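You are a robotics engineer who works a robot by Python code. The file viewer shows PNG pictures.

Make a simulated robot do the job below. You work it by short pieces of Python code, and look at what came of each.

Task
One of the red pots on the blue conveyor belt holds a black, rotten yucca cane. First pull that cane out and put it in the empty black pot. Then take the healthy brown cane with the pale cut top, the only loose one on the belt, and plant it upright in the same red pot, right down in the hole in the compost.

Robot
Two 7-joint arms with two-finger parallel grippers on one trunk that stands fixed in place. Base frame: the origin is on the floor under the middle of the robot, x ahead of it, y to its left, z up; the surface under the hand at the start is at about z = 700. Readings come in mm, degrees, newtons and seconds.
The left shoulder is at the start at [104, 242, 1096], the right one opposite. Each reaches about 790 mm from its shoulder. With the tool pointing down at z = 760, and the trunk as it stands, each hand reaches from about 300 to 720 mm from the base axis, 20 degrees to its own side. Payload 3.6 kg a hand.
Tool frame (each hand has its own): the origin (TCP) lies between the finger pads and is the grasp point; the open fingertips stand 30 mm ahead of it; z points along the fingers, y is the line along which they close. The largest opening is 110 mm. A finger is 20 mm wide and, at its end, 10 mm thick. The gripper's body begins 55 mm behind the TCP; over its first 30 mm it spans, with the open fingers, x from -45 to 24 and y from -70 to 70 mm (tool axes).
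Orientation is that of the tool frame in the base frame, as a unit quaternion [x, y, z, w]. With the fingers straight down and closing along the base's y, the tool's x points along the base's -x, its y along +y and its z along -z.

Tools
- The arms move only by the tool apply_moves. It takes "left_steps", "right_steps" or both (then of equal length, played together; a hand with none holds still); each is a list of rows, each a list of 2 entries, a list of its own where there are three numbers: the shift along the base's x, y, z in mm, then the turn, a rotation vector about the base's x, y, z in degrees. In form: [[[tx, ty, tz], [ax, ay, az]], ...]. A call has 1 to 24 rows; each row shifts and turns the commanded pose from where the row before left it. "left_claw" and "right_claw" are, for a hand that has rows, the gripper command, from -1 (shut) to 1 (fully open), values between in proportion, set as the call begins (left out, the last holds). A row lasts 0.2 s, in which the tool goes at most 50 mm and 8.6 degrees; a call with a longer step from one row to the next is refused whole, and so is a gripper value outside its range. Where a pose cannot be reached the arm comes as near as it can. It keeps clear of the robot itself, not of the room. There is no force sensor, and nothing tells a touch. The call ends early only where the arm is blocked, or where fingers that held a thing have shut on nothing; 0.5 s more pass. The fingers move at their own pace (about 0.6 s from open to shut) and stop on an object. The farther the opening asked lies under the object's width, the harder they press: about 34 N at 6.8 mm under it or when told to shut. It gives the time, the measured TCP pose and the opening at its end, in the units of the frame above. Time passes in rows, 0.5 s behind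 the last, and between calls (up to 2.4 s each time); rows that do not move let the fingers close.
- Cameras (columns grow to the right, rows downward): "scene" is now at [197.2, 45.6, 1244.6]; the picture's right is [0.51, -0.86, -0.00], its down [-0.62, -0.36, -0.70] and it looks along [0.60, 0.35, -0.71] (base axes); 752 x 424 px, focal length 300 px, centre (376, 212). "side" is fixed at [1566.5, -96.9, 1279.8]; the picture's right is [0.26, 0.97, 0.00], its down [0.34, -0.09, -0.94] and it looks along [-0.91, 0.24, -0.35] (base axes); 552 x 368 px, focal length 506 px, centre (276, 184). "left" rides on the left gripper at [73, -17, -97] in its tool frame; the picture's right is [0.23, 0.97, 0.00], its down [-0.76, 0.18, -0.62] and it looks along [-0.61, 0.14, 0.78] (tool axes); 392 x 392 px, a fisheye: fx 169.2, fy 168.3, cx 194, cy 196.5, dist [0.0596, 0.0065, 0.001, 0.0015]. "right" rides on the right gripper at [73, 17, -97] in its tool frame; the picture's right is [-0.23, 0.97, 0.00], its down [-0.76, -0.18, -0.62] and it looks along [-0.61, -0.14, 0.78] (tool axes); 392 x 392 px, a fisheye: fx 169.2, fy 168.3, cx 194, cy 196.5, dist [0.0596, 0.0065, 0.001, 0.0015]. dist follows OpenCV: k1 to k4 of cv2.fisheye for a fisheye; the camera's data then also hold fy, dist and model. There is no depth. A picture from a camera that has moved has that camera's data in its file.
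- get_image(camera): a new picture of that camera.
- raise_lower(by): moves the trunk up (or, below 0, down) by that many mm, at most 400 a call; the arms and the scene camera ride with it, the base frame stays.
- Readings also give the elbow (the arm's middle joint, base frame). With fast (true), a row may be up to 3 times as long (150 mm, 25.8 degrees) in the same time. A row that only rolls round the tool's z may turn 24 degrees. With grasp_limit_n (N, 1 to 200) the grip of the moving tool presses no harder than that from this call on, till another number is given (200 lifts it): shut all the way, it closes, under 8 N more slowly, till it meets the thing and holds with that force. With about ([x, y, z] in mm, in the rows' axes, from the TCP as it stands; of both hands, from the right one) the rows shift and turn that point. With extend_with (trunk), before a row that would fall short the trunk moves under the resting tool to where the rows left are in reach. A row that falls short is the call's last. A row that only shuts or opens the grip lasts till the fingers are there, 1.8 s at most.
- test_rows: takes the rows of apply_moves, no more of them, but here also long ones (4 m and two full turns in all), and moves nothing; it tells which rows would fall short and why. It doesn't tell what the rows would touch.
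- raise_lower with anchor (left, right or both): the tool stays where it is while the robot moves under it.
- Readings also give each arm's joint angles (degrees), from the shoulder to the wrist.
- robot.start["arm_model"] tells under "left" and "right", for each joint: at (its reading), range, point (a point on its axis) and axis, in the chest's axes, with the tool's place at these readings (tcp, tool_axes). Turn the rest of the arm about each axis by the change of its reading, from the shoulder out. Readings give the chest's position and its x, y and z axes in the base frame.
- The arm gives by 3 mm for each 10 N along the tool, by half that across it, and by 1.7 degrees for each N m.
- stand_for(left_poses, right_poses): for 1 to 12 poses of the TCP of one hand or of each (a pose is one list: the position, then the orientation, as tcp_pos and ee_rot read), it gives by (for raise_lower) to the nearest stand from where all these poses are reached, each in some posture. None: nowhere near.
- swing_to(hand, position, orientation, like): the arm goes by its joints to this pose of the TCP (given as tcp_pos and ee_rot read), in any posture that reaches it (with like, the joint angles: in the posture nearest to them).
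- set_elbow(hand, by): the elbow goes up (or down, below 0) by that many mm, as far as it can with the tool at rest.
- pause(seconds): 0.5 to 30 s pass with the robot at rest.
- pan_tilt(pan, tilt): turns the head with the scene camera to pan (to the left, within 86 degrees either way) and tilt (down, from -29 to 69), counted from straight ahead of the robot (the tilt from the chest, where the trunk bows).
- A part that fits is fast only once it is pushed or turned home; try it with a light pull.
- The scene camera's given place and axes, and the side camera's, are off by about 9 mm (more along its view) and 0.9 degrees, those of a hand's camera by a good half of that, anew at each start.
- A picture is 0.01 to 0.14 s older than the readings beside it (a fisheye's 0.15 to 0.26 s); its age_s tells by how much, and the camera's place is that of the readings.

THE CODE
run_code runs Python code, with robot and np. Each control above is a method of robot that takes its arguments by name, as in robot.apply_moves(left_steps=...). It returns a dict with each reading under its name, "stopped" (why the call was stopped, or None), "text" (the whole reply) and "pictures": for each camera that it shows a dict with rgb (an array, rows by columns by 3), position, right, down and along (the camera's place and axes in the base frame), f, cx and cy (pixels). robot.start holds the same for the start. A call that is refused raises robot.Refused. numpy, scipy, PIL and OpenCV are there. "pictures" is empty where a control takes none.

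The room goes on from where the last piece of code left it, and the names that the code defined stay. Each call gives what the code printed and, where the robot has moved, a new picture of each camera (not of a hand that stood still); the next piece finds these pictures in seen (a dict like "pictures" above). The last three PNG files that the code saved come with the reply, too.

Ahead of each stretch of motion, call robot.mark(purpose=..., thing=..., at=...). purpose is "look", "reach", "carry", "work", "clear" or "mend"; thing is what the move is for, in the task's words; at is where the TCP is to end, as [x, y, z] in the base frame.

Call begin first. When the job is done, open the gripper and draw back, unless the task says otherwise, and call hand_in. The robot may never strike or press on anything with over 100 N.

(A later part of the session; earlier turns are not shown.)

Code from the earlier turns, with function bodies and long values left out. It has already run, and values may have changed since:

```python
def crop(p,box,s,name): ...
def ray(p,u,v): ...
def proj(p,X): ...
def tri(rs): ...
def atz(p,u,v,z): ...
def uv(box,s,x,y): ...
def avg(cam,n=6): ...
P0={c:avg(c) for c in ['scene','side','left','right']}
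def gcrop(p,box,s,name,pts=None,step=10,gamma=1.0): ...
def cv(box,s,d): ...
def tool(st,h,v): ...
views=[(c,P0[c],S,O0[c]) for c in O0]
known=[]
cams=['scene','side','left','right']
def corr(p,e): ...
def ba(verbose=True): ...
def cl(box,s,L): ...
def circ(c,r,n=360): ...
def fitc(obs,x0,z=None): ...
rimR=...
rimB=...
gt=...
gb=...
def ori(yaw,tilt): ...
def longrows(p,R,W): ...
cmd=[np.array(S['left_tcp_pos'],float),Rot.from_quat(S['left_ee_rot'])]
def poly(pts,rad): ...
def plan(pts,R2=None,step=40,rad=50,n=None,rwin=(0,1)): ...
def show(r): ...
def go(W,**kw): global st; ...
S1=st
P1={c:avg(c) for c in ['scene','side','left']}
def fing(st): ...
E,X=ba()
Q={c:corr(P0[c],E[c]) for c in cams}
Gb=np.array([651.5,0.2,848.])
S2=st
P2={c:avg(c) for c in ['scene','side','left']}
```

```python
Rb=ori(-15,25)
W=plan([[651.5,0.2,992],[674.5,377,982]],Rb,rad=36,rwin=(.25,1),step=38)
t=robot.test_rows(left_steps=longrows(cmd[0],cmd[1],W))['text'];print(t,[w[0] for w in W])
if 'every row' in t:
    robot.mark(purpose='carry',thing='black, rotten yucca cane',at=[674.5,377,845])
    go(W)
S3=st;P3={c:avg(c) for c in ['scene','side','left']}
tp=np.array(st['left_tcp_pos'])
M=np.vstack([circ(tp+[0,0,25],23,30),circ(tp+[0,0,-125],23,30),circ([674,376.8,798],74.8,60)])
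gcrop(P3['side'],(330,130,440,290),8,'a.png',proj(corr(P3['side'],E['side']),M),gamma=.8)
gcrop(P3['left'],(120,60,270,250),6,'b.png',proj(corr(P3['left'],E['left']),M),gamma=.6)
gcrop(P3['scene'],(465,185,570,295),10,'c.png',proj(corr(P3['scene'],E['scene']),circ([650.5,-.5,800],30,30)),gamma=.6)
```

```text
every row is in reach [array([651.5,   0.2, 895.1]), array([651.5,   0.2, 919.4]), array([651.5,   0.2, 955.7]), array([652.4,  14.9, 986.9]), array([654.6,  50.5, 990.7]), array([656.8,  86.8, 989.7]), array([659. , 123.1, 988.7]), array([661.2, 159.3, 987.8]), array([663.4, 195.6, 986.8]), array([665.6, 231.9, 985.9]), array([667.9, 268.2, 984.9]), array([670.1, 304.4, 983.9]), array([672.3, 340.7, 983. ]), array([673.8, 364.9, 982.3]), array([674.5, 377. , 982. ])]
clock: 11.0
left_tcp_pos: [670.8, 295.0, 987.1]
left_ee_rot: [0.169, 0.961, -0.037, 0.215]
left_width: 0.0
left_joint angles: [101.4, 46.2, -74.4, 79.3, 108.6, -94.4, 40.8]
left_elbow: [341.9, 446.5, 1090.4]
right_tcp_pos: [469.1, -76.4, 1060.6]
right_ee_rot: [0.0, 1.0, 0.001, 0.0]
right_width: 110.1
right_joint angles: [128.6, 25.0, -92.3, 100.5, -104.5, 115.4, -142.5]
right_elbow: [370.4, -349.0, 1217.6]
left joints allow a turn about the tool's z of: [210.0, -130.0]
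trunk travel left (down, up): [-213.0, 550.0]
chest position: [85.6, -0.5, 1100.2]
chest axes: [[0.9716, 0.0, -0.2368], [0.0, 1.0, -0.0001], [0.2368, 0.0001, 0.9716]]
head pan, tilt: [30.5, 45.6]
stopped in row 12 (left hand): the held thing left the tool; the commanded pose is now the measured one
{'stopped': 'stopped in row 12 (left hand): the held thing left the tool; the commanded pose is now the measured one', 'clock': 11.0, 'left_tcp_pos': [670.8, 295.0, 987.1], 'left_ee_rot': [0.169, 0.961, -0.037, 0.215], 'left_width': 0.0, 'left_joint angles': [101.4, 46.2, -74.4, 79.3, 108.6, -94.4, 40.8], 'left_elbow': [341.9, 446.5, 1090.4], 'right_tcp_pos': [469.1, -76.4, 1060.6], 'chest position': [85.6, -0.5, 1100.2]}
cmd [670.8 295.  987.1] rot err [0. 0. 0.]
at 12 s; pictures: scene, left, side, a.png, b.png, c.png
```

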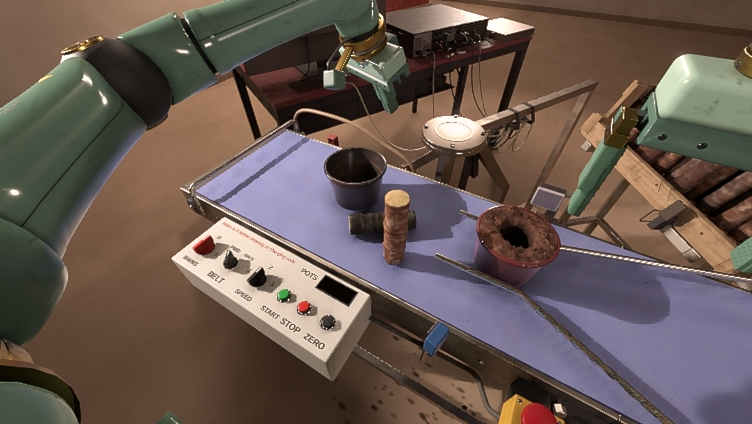

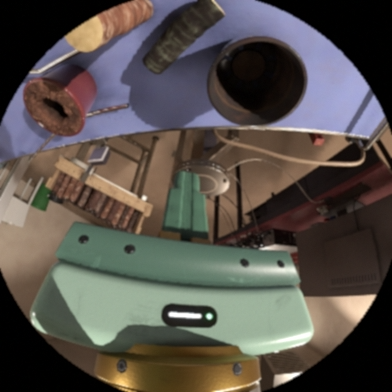

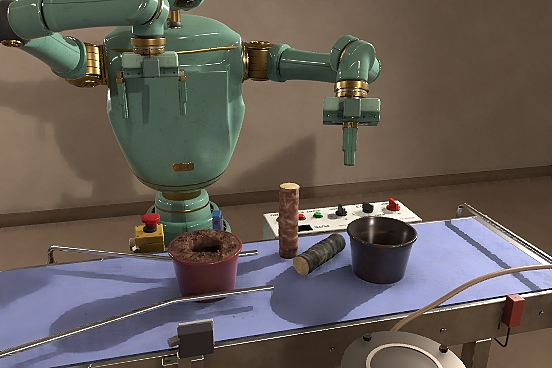

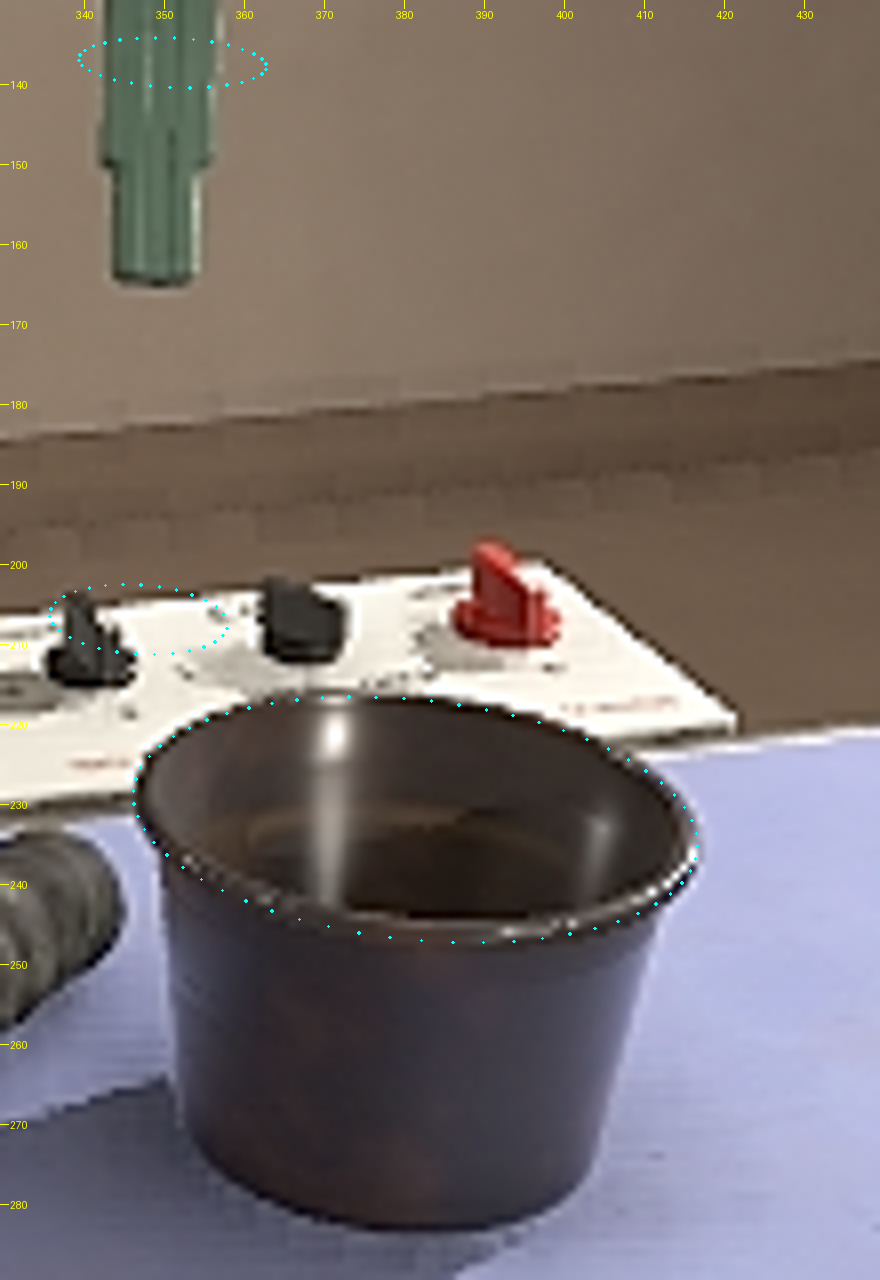

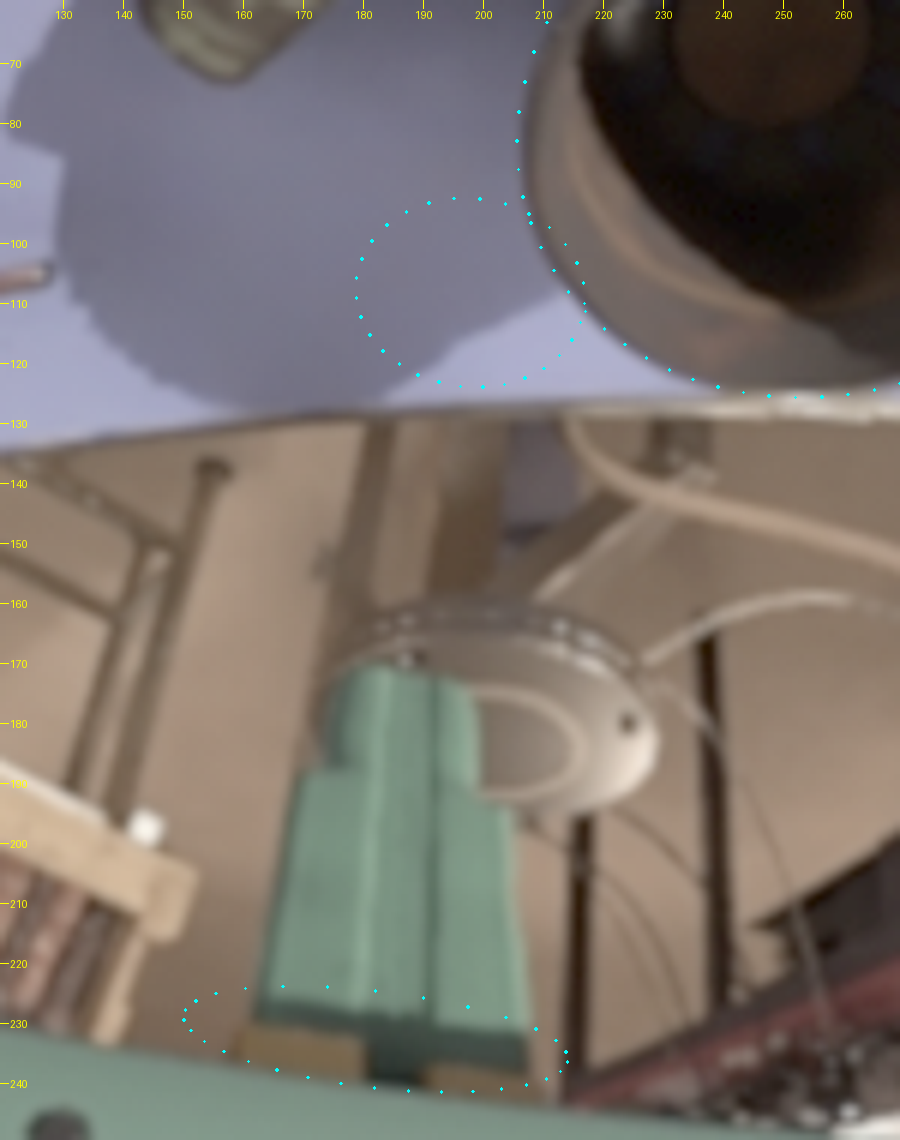

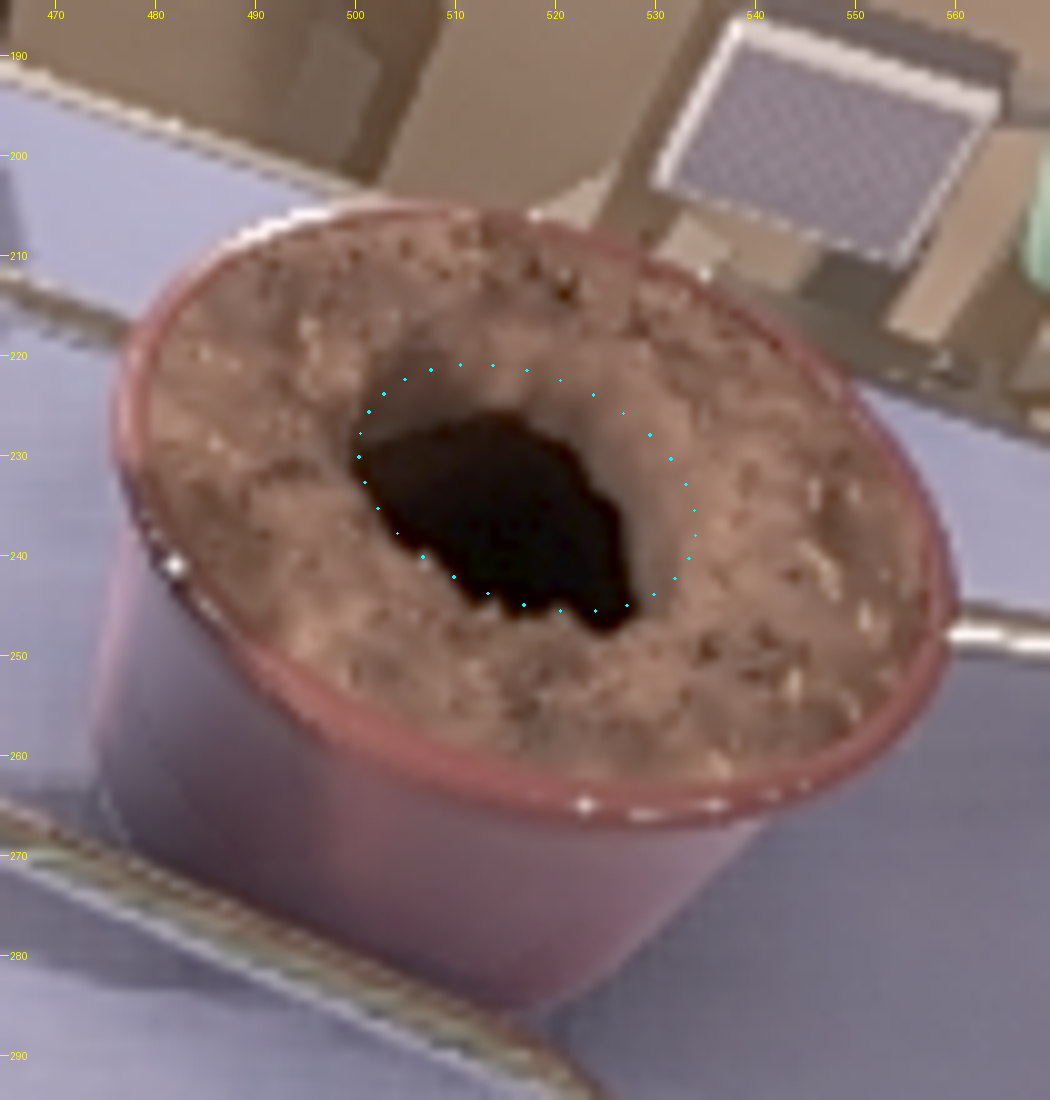

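```python
P4={c:avg(c) for c in cams}
gcrop(P2['left'],(120,110,260,250),9,'a.png',proj(corr(P2['left'],E['left']),np.vstack([circ([650.7,.4,873],23,40),circ([650.7,.4,848],23,40),fing(S2)])),gamma=.6)
gcrop(P4['left'],(50,0,320,140),6,'b.png',gamma=.7)
gcrop(P4['side'],(265,175,425,290),9,'c.png',gamma=.8)
for c in P3: print(c,np.abs(P3[c]['rgb'].astype(int)-P4[c]['rgb']).max())
```

```text
scene 124
side 54
left 4
at 12 s; pictures: a.png, b.png, c.png
```

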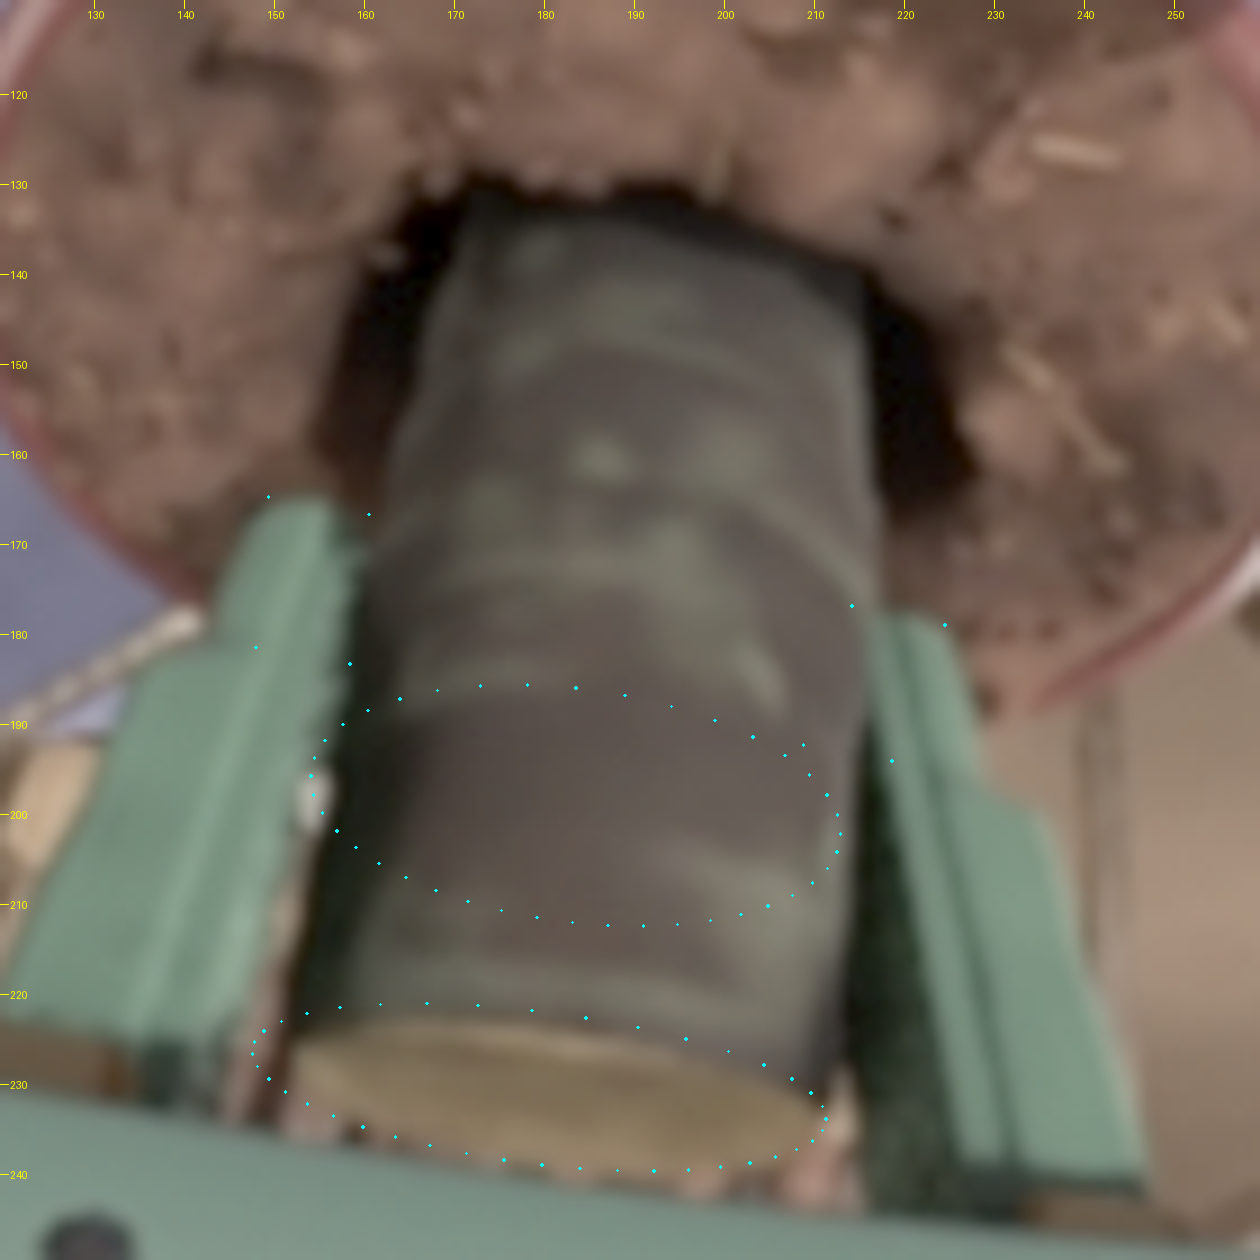

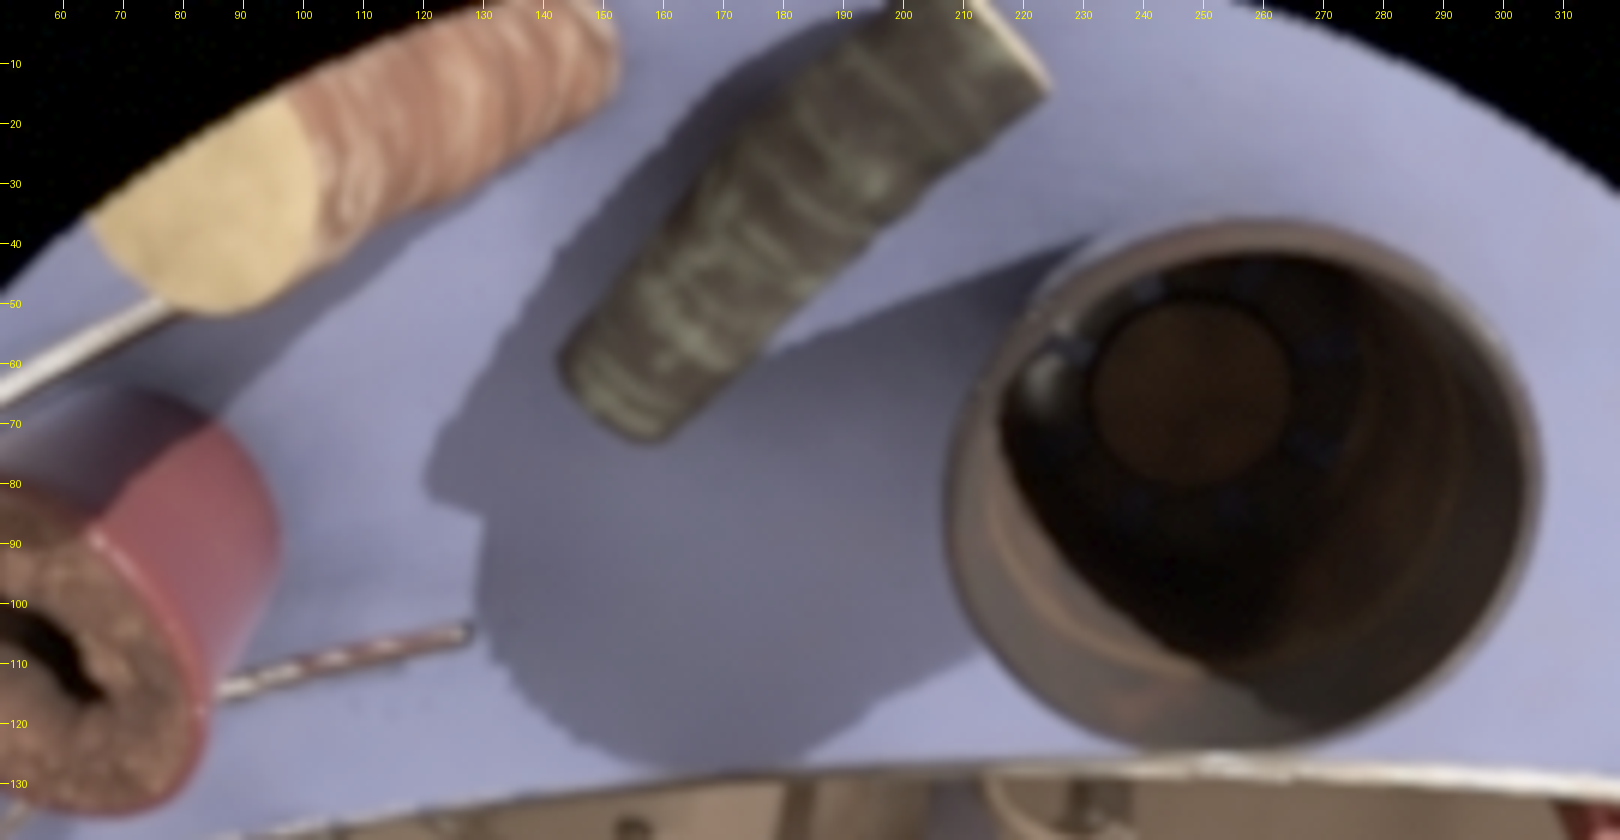

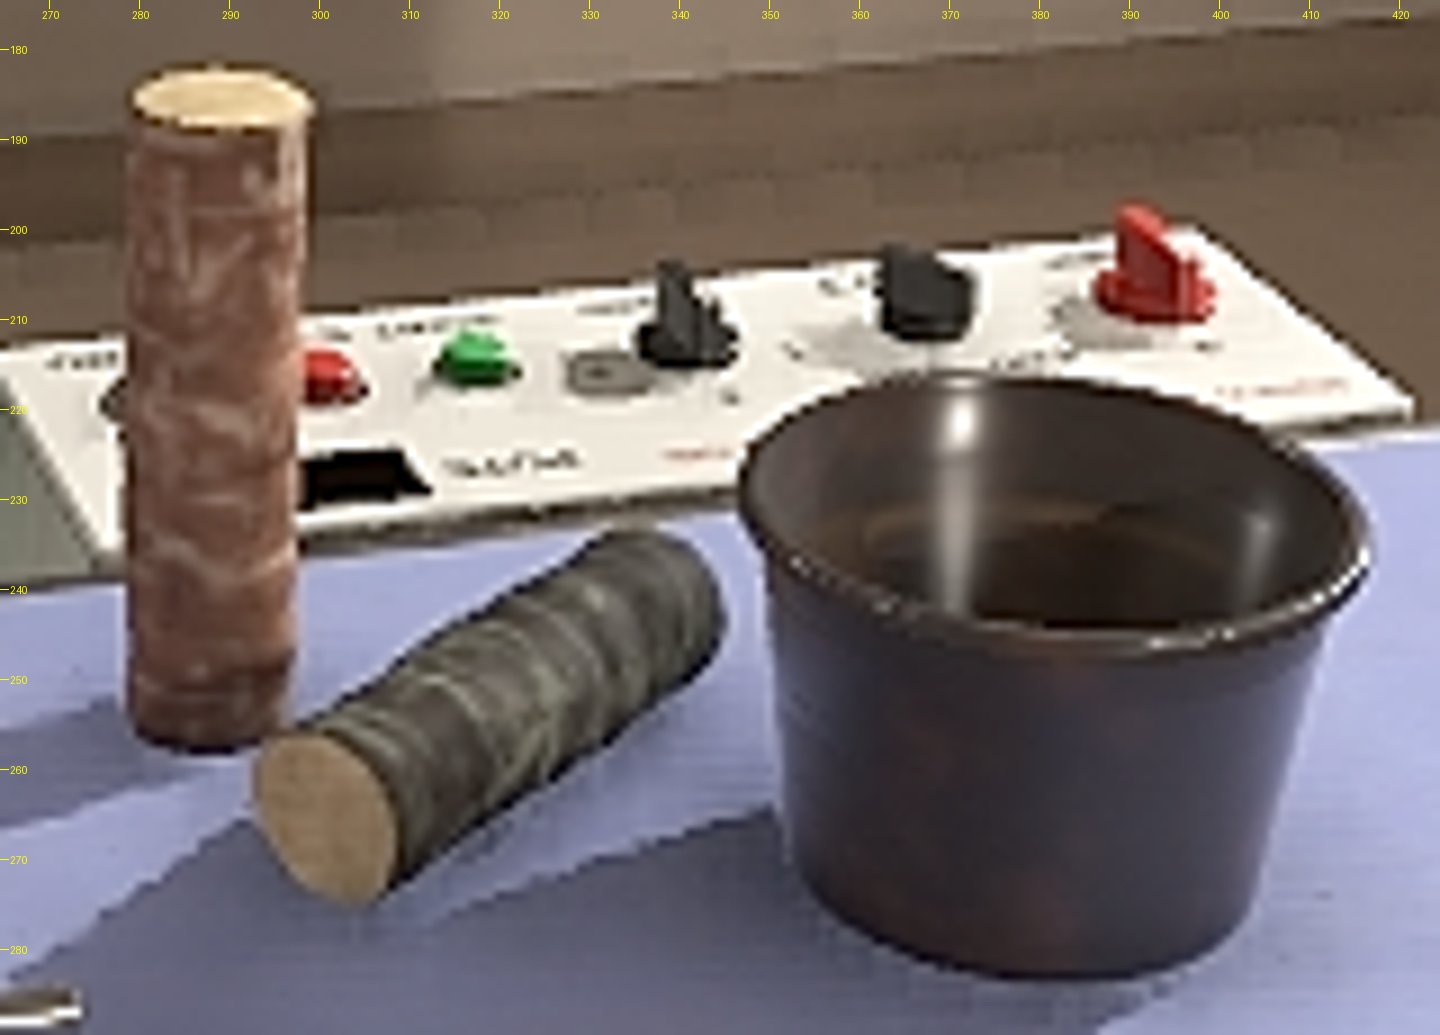

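```python
gcrop(P4['scene'],(320,140,440,275),10,'d.png',gamma=.7)
gcrop(P4['right'],(270,100,380,200),12,'e.png',gamma=.7)
gcrop(P2['side'],(170,170,250,270),12,'f.png',gamma=.7)
```

```text
at 12 s; pictures: d.png, e.png, f.png
```

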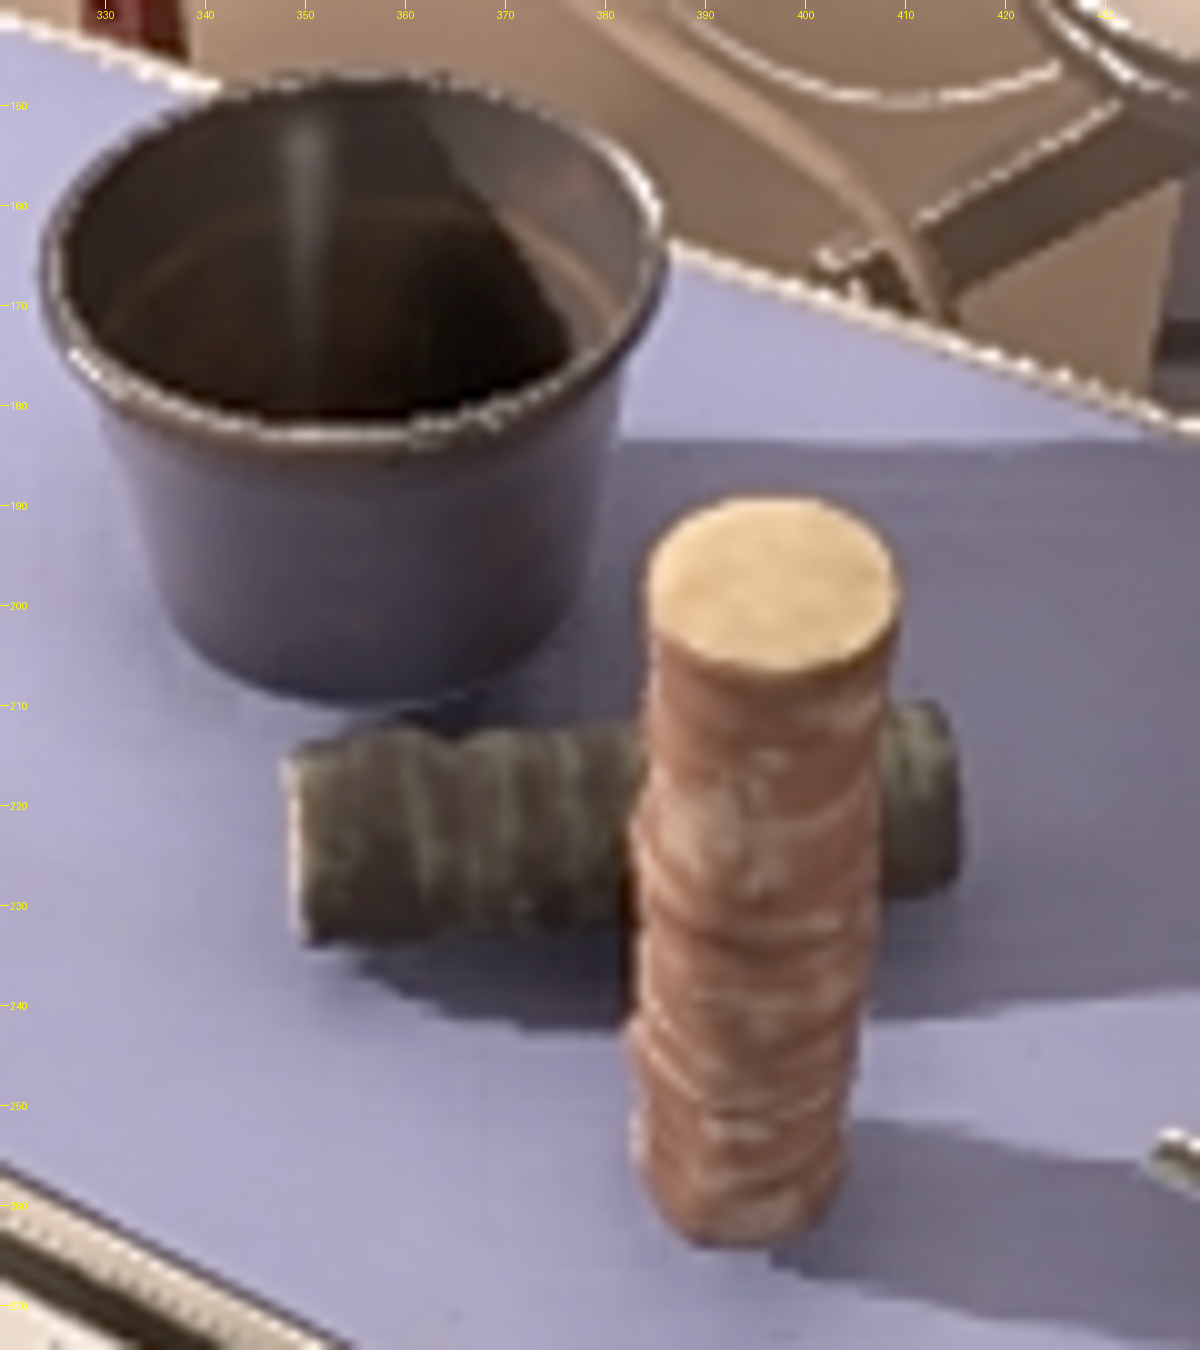

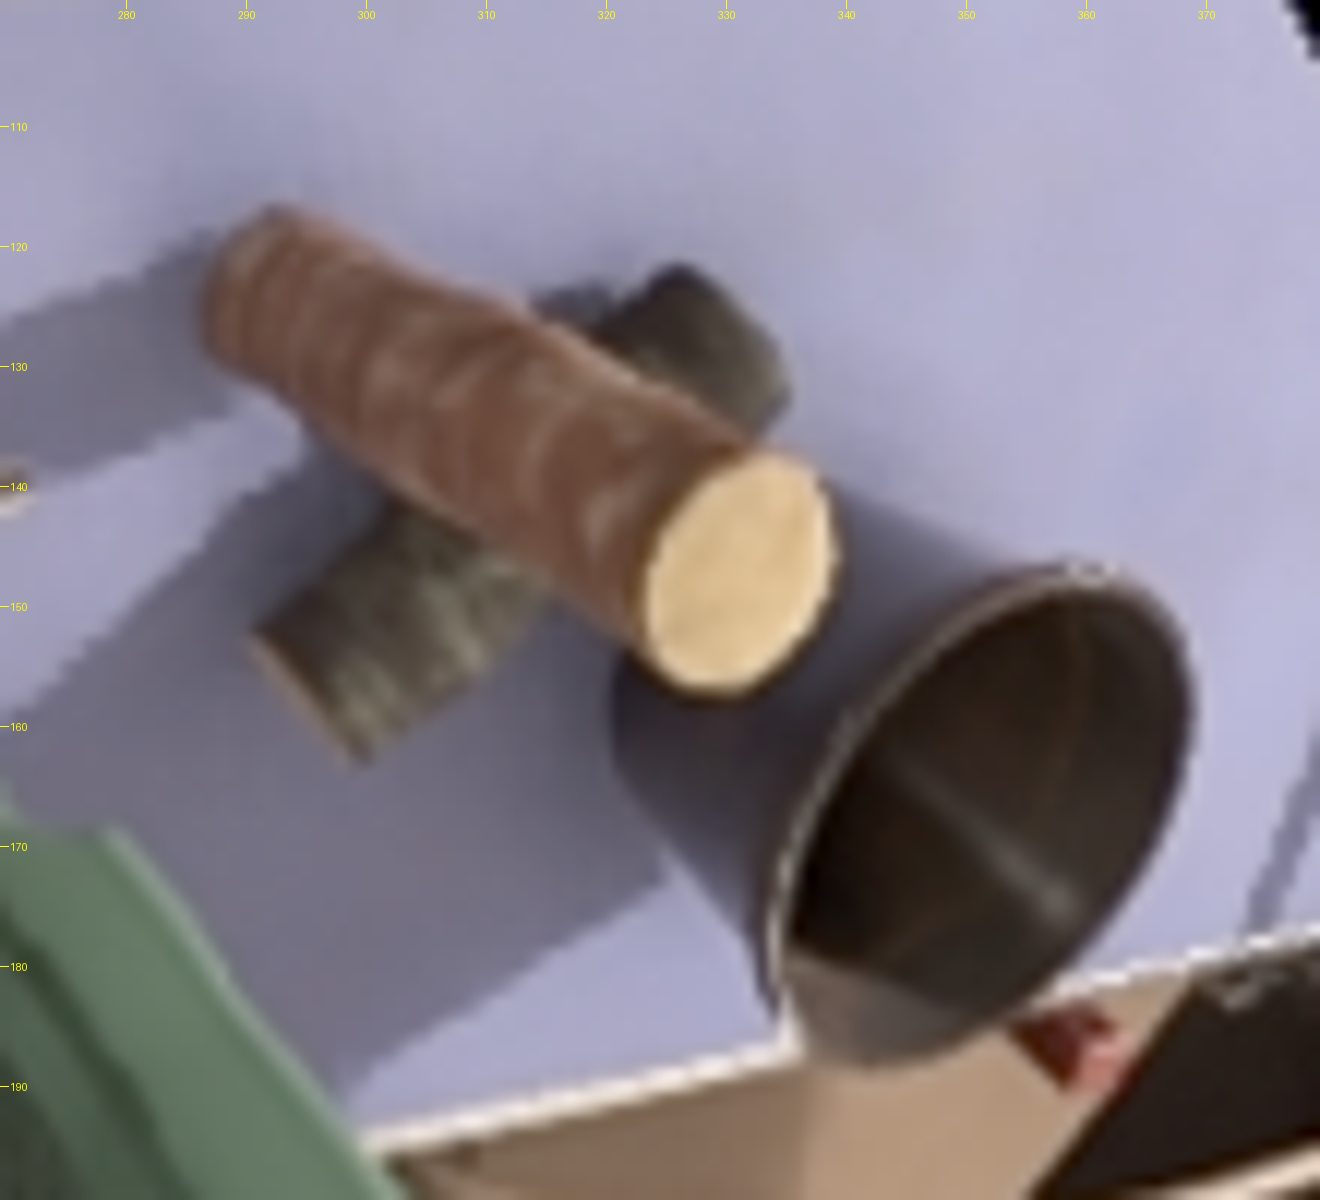

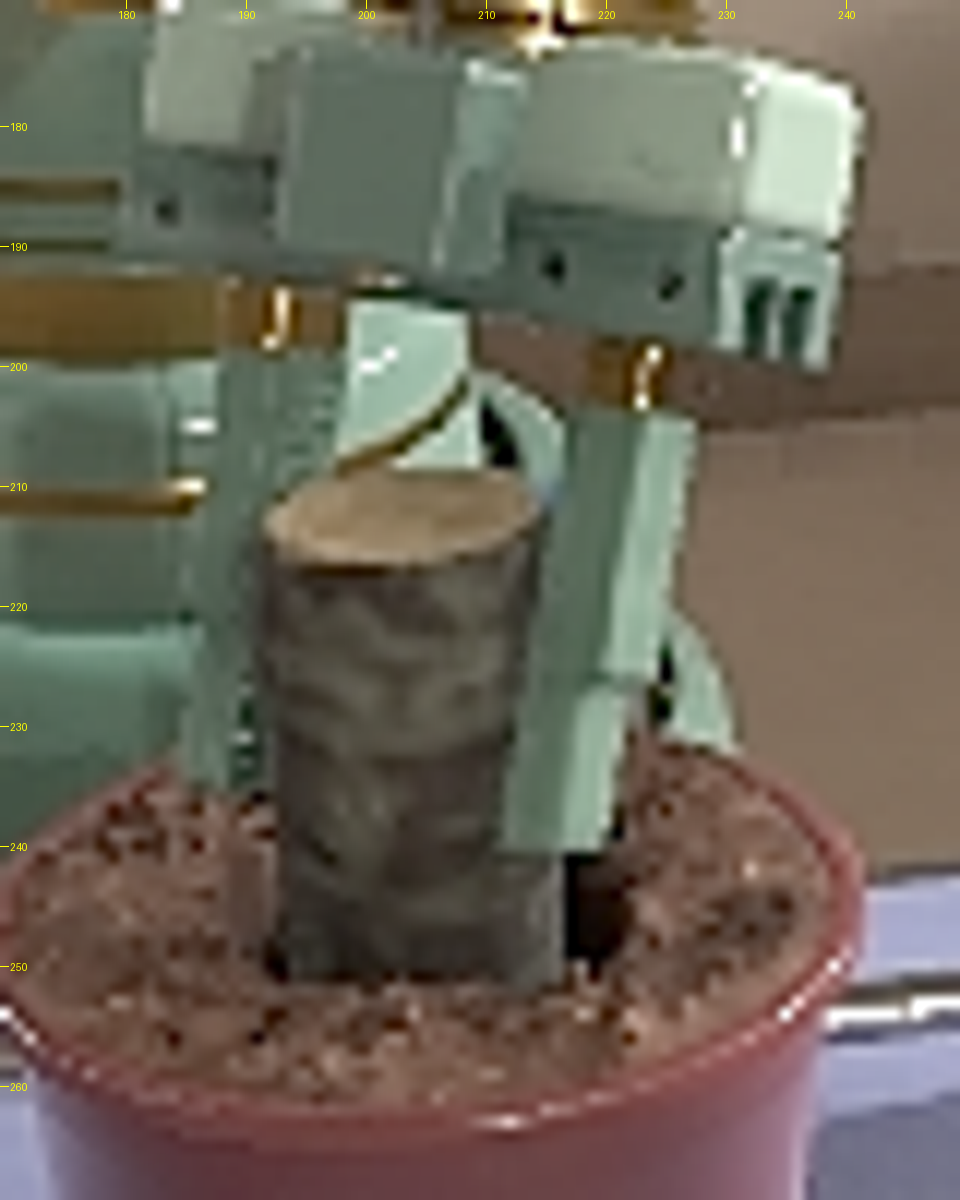

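```python
Q4={c:corr(P4[c],E[c]) for c in cams}
def c1(box,s,x,y): return cl(box,s,[(x,y)])[0]
F,e=tri([ray(Q4['side'],*c1((265,175),9,326,817)),ray(Q4['right'],*c1((270,100),12,303,700)),ray(Q4['scene'],*c1((320,140),10,950,797)),ray(Q4['left'],*c1((50,0),6,610,397))]);print('F',F,e)
N,e=tri([ray(Q4['side'],*c1((265,175),9,660,603)),ray(Q4['right'],*c1((270,100),12,735,335)),ray(Q4['scene'],*c1((320,140),10,295,850)),ray(Q4['left'],*c1((50,0),6,1000,25))]);print('N',N,e)
a=(F-N);print(np.linalg.norm(a),np.degrees(np.arctan2(a[1],a[0])))
gt4={'scene':cl((320,140),10,[(648,585),(690,520),(775,497),(860,522),(898,590),(860,648),(775,670),(690,648)]),'side':cl((265,175),9,[(133,98),(222,68),(313,100),(222,128)]),'right':cl((270,100),12,[(645,610),(690,495),(775,452),(835,540),(800,640),(715,690)]),'left':cl((50,0),6,[(90,220),(140,285),(220,315),(290,275),(320,190),(285,100)])}
print('goodtop',fitc([(Q4[c],gt4[c]) for c in gt4],[550,200,870,22]))
gb4={'scene':cl((320,140),10,[(645,1195),(685,1238),(745,1250),(805,1232),(838,1190)]),'side':cl((265,175),9,[(130,728),(165,747),(210,752),(260,745)])}
print('goodbase',fitc([(Q4[c],gb4[c]) for c in gb4],[550,200,700,22]))
rb4={'scene':cl((320,140),10,[(40,265),(130,125),(350,70),(570,120),(668,255),(590,390),(350,460),(130,410)]),'side':cl((265,175),9,[(738,485),(820,400),(980,368),(1230,420),(1372,550),(1290,630),(1130,658),(860,612)]),'left':cl((50,0),6,[(942,510),(1030,305),(1260,216),(1470,300),(1545,480),(1450,680),(1230,755),(1020,680)])}
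print('blackrim',fitc([(Q4[c],rb4[c]) for c in rb4],[674,377,800,75]))
print('disc',[atz(Q4['left'],*c1((50,0),6,*p),705) for p in [(1093,392),(1290,392),(1190,302),(1190,485)]])
# gripper outline
def box(st,h,x,y,z,n=8):
    out=[]
    for t in np.linspace(0,1,n):
        for i in(0,1):
            for j in(0,1):
                out+=[[x[0]+t*(x[1]-x[0]),y[i],z[j]],[x[i],y[0]+t*(y[1]-y[0]),z[j]],[x[i],y[j],z[0]+t*(z[1]-z[0])]]
    return tool(st,h,np.array(out))
def outline(st): return np.vstack([box(st,'left',(-24,24),(-55,55),(-75,-55)),box(st,'left',(-30,30),(-58,58),(-105,-75)),box(st,'left',(60,100),(-37,3),(-125,-85))])
gcrop(P1['scene'],(460,110,590,240),9,'a.png',proj(corr(P1['scene'],E['scene']),outline(S1)),gamma=.8)
gcrop(P4['scene'],(310,10,430,125),10,'b.png',proj(Q4['scene'],outline(S3)),gamma=.8)
gcrop(P4['side'],(305,70,395,170),10,'c.png',proj(Q4['side'],outline(S3)),gamma=.8)
```

```text
F [650.2 203.6 725.1] [0.6, 0.8, 0.2, 0.8]
N [563.3 325.1 723.8] [0.8, 1.4, 1.4, 0.6]
149.3633159825777 -54.42524431812857
goodtop (array([551.3, 204.8, 873.4,  21.9]), np.float64(0.34))
goodbase (array([551.1, 203.8, 700.6,  21.8]), np.float64(0.16))
blackrim (array([674.3, 377.5, 798.1,  74.6]), np.float64(0.46))
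disc [array([672.7, 346.2, 705. ]), array([671.7, 407.2, 705. ]), array([644. , 374.9, 705. ]), array([705. , 377.7, 705. ])]
at 12 s; pictures: a.png, b.png, c.png
```

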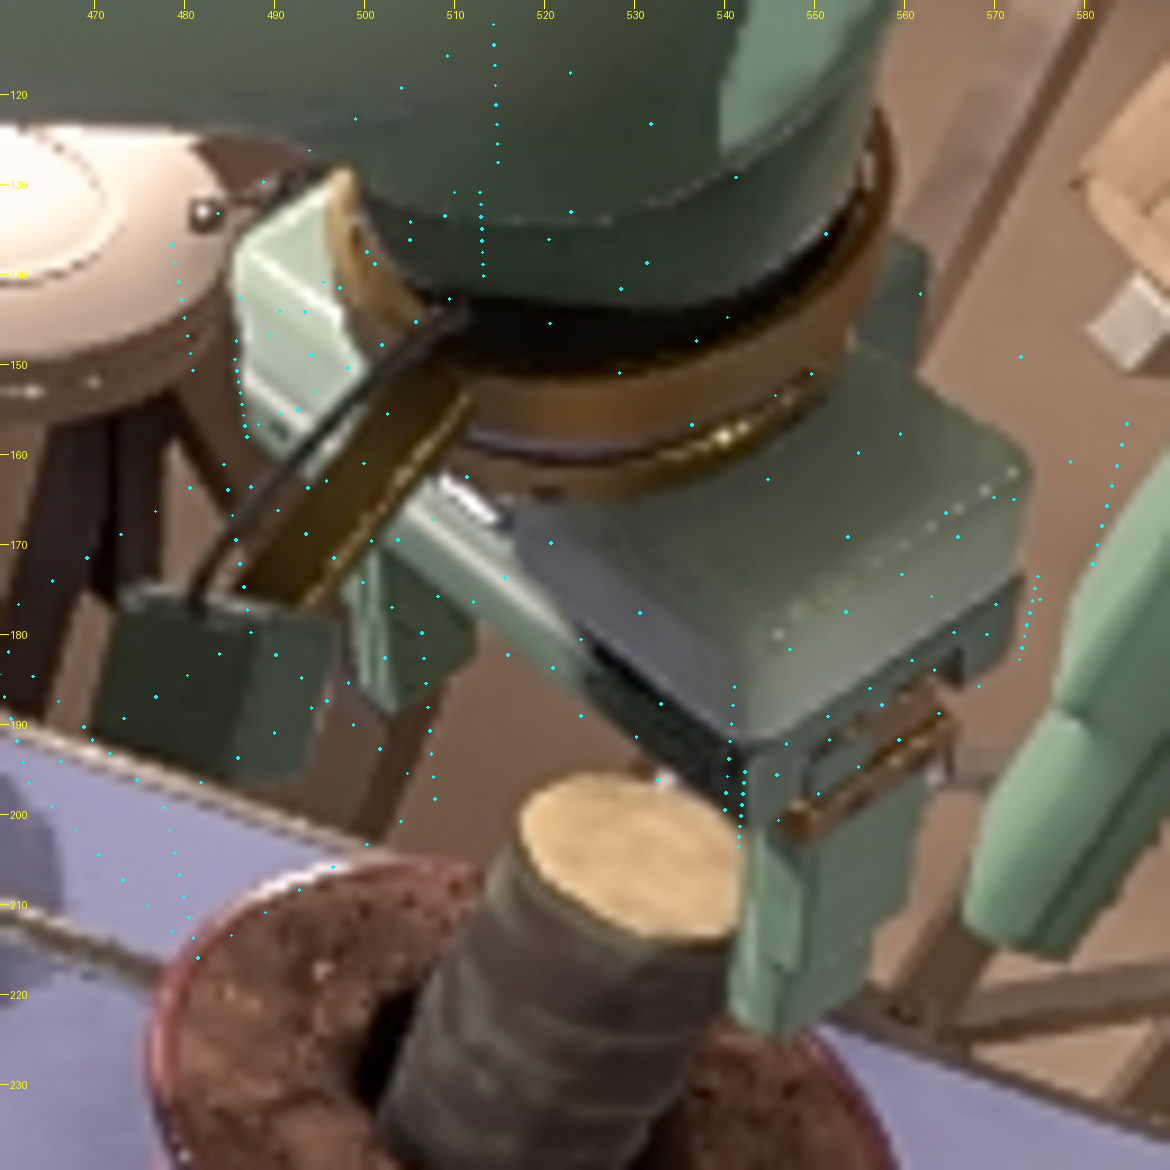

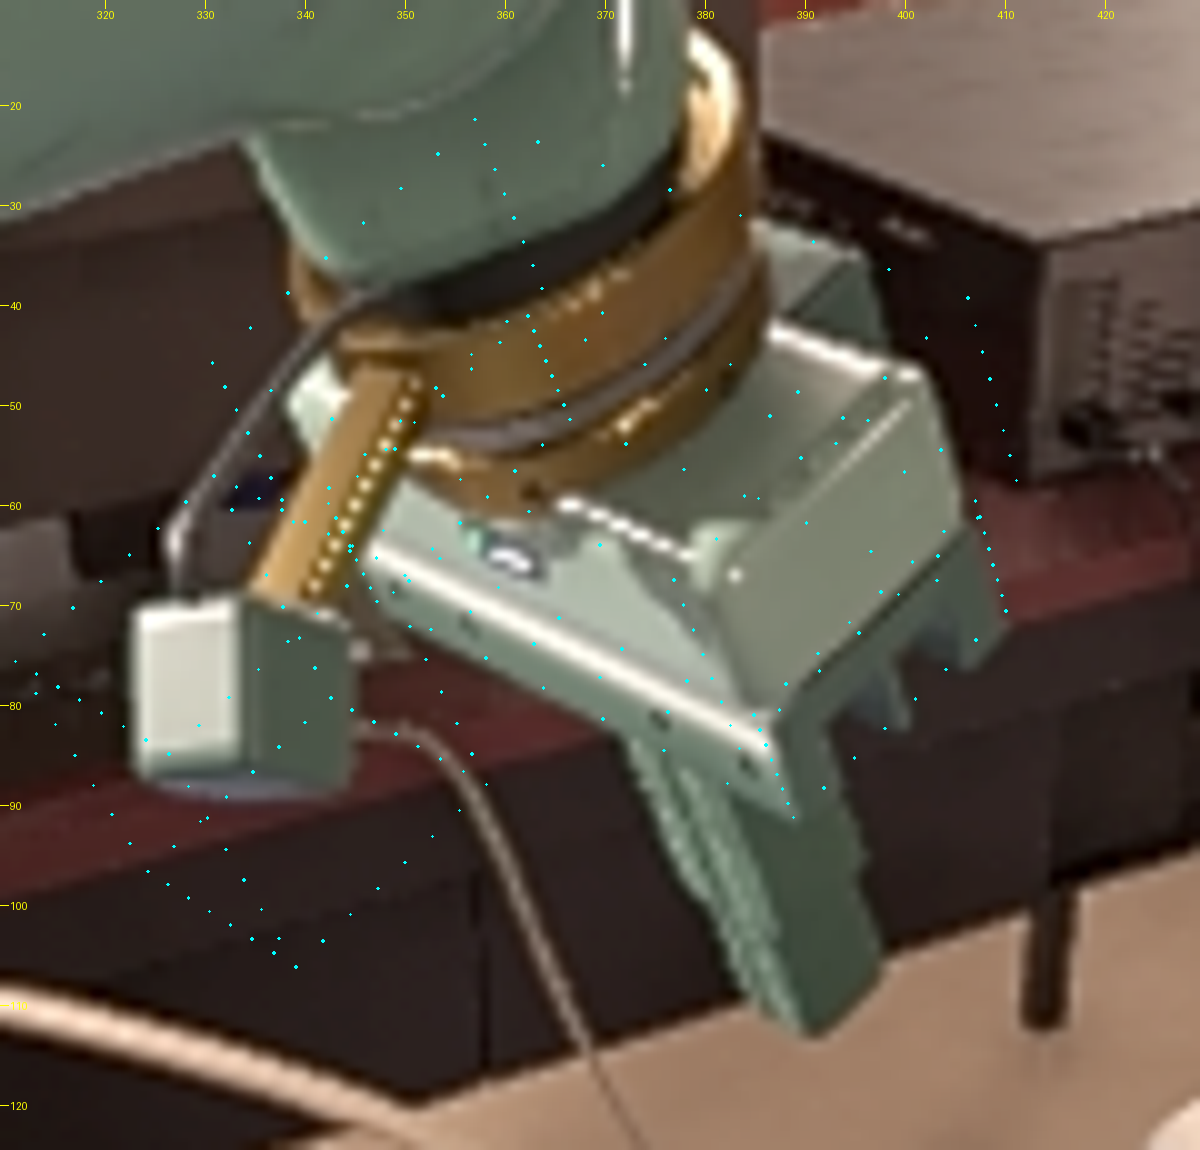

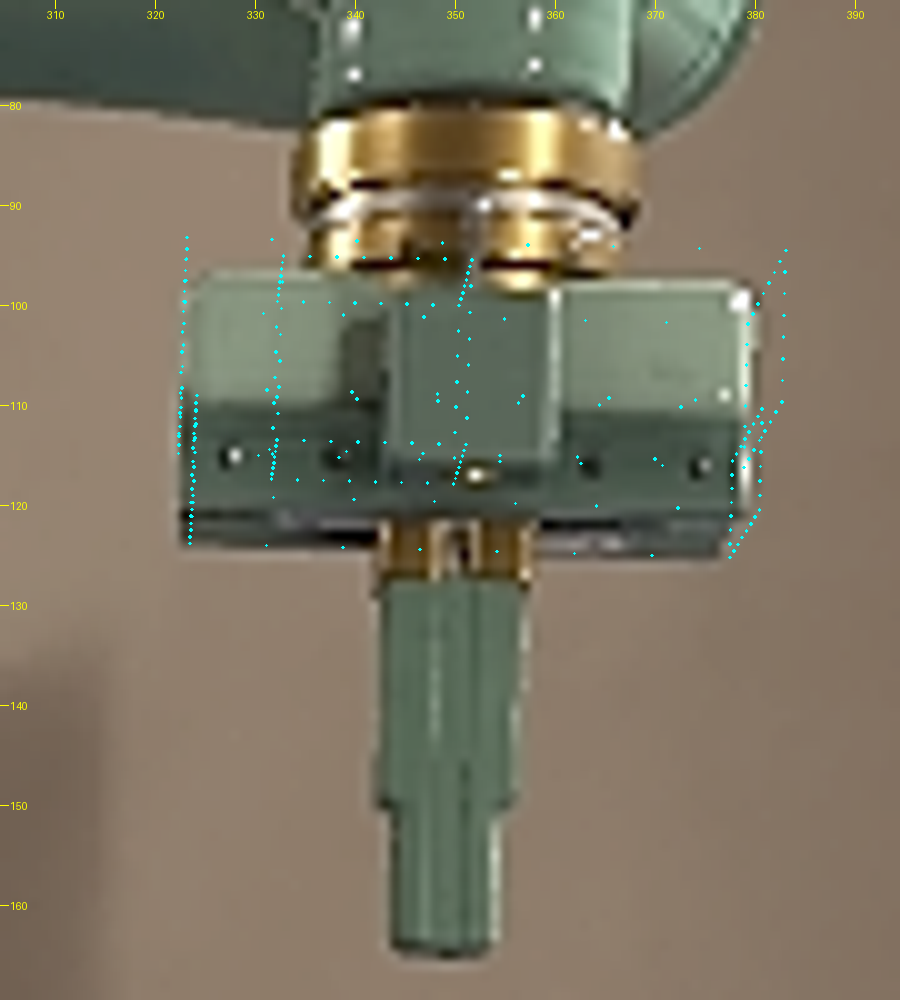

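```python
Cc=(F+N)/2; av=(F-N);av[2]=0;av/=np.linalg.norm(av); nv=np.array([-av[1],av[0],0]); yawc=np.degrees(np.arctan2(av[1],av[0]))
def solid(x,y,z,d=4):
    g=np.meshgrid(*[np.linspace(a,b,int(abs(b-a)/d)+2) for a,b in(x,y,z)]);return np.c_[g[0].ravel(),g[1].ravel(),g[2].ravel()]
def parts(w):
    h=w/2
    return dict(body=np.vstack([solid((-24,24),(-55,55),(-100,-55)),solid((-45,-24),(-16,16),(-92,-55))]),cam=solid((62,95),(-33,-1),(-122,-88)),wrist=solid((-35,35),(-35,35),(-230,-100)),
      fing=np.vstack([solid((-10,10),(s*h,s*(h+10)),(0,30)) for s in(-1,1)]+[solid((-11,11),(s*h,s*(h+15)),(-55,2)) for s in(-1,1)]))
def clear(p,R,w):
    out={}
    for k,v in parts(w).items():
        V=R.apply(v)+p
        def cyl(c,r0,r1,zt):
            rr=r0+(r1-r0)*np.clip((V[:,2]-700)/(zt-700),0,1)
            dr=np.hypot(V[:,0]-c[0],V[:,1]-c[1])-rr; dz=V[:,2]-zt
            return np.where((dr>0)&(dz>0),np.hypot(dr,dz),np.maximum(dr,dz)).min()
        out[k]=[cyl((551.2,204.3),24,24,874),cyl((674.3,377.5),58,75,802),V[:,2].min()-700.5]
    return np.min(list(out.values()),0)
for th in(-10,-15,-20,-25,-30):
  for al,off in((35,8),(42,5),(42,8)):
    R=ori(yawc,th); p=Cc+al*av+off*nv-R.apply([0,0,11.5])
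    pre=p-R.apply([0,0,60])+nv*3
    W=[(pre+[0,0,110],R),(pre,R),(p,R)]
    print(th,al,off,p,clear(p,R,78),clear(pre,R,78),robot.test_rows(left_steps=longrows(cmd[0],cmd[1],W))['text'][:260])
```

```text
-10 35 8 [634.8 238.9 735.8] [ 9.7 21.3  4. ] [15.9 31.1 63.1] every row is in reach
-10 42 5 [636.4 231.5 735.8] [ 9.  28.7  4. ] [16.8 38.6 63.1] every row is in reach
-10 42 8 [638.9 233.2 735.8] [11.7 27.   4. ] [19.3 37.1 63.1] every row is in reach
-15 35 8 [635.4 238.1 735.6] [11.4 26.3  3.5] [21.2 36.5 61.5] every row is in reach
-15 42 5 [637.  230.7 735.6] [11.6 33.7  3.5] [23.3 44.  61.5] every row is in reach
-15 42 8 [639.4 232.5 735.6] [14.3 32.1  3.5] [25.6 42.6 61.5] every row is in reach
-20 35 8 [635.9 237.4 735.3] [12.  31.3  3.2] [24.1 41.5 59.5] every row is in reach
-20 42 5 [637.6 229.9 735.3] [12.2 38.8  3.2] [25.5 49.  59.5] every row is in reach
-20 42 8 [640.  231.7 735.3] [14.8 37.2  3.2] [27.9 47.4 59.5] every row is in reach
-25 35 8 [636.5 236.6 734.9] [12.4 35.3  3. ] [26.  44.7 57.3] left hand would fall short: row 2, 3 (row 2: the arm is stretched; short by 63.0 mm and 0.0 degrees; the last pose is in reach with the trunk moved by -100.0 mm; with extend_with the robot looks for a place from which the rows are in reach)
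-25 42 5 [638.1 229.2 734.9] [12.7 42.5  3. ] [27.8 52.2 57.3] left hand would fall short: row 2, 3 (row 2: the arm is stretched; short by 99.0 mm and 0.0 degrees; the last pose is in reach with the trunk moved by -100.0 mm; with extend_with the robot looks for a place from which the rows are in reach)
-25 42 8 [640.5 230.9 734.9] [15.3 40.6  3. ] [30.1 50.7 57.3] left hand would fall short: row 2, 3 (row 2: the arm is stretched; short by 103.0 mm and 1.0 degrees; the last pose is in reach with the trunk moved by -100.0 mm; with extend_with the robot looks for a place from which the rows are in reach)
-30 35 8 [637.  235.9 734.4] [12.8 34.3  2.9] [28.  47.9 54.9] left hand would fall short: row 1, 2, 3 (row 1: the arm is stretched; short by 14.0 mm and 7.0 degrees; the last pose is in reach with the trunk moved by -100.0 mm; with extend_with the robot looks for a place from which the rows are in reach)
-30 42 5 [638.6 228.4 734.4] [12.9 41.5  2.9] [30.2 55.5 54.9] left hand would fall short: row 1, 2, 3 (row 1: the arm is stretched; short by 17.0 mm and 8.0 degrees; the last pose is in reach with the trunk moved by -100.0 mm; with extend_with the robot looks for a place from which the rows are in reach)
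-30 42 8 [641.  230.2 734.4] [15.9 39.6  2.9] [32.4 54.  54.9] left hand would fall short: row 1, 2, 3 (row 1: the arm is stretched; short by 18.0 mm and 9.0 degrees; the last pose is in reach with the trunk moved by -150.0 mm; with extend_with the robot looks for a place from which the rows are in reach)
at 12 s; pictures: scene, side
```

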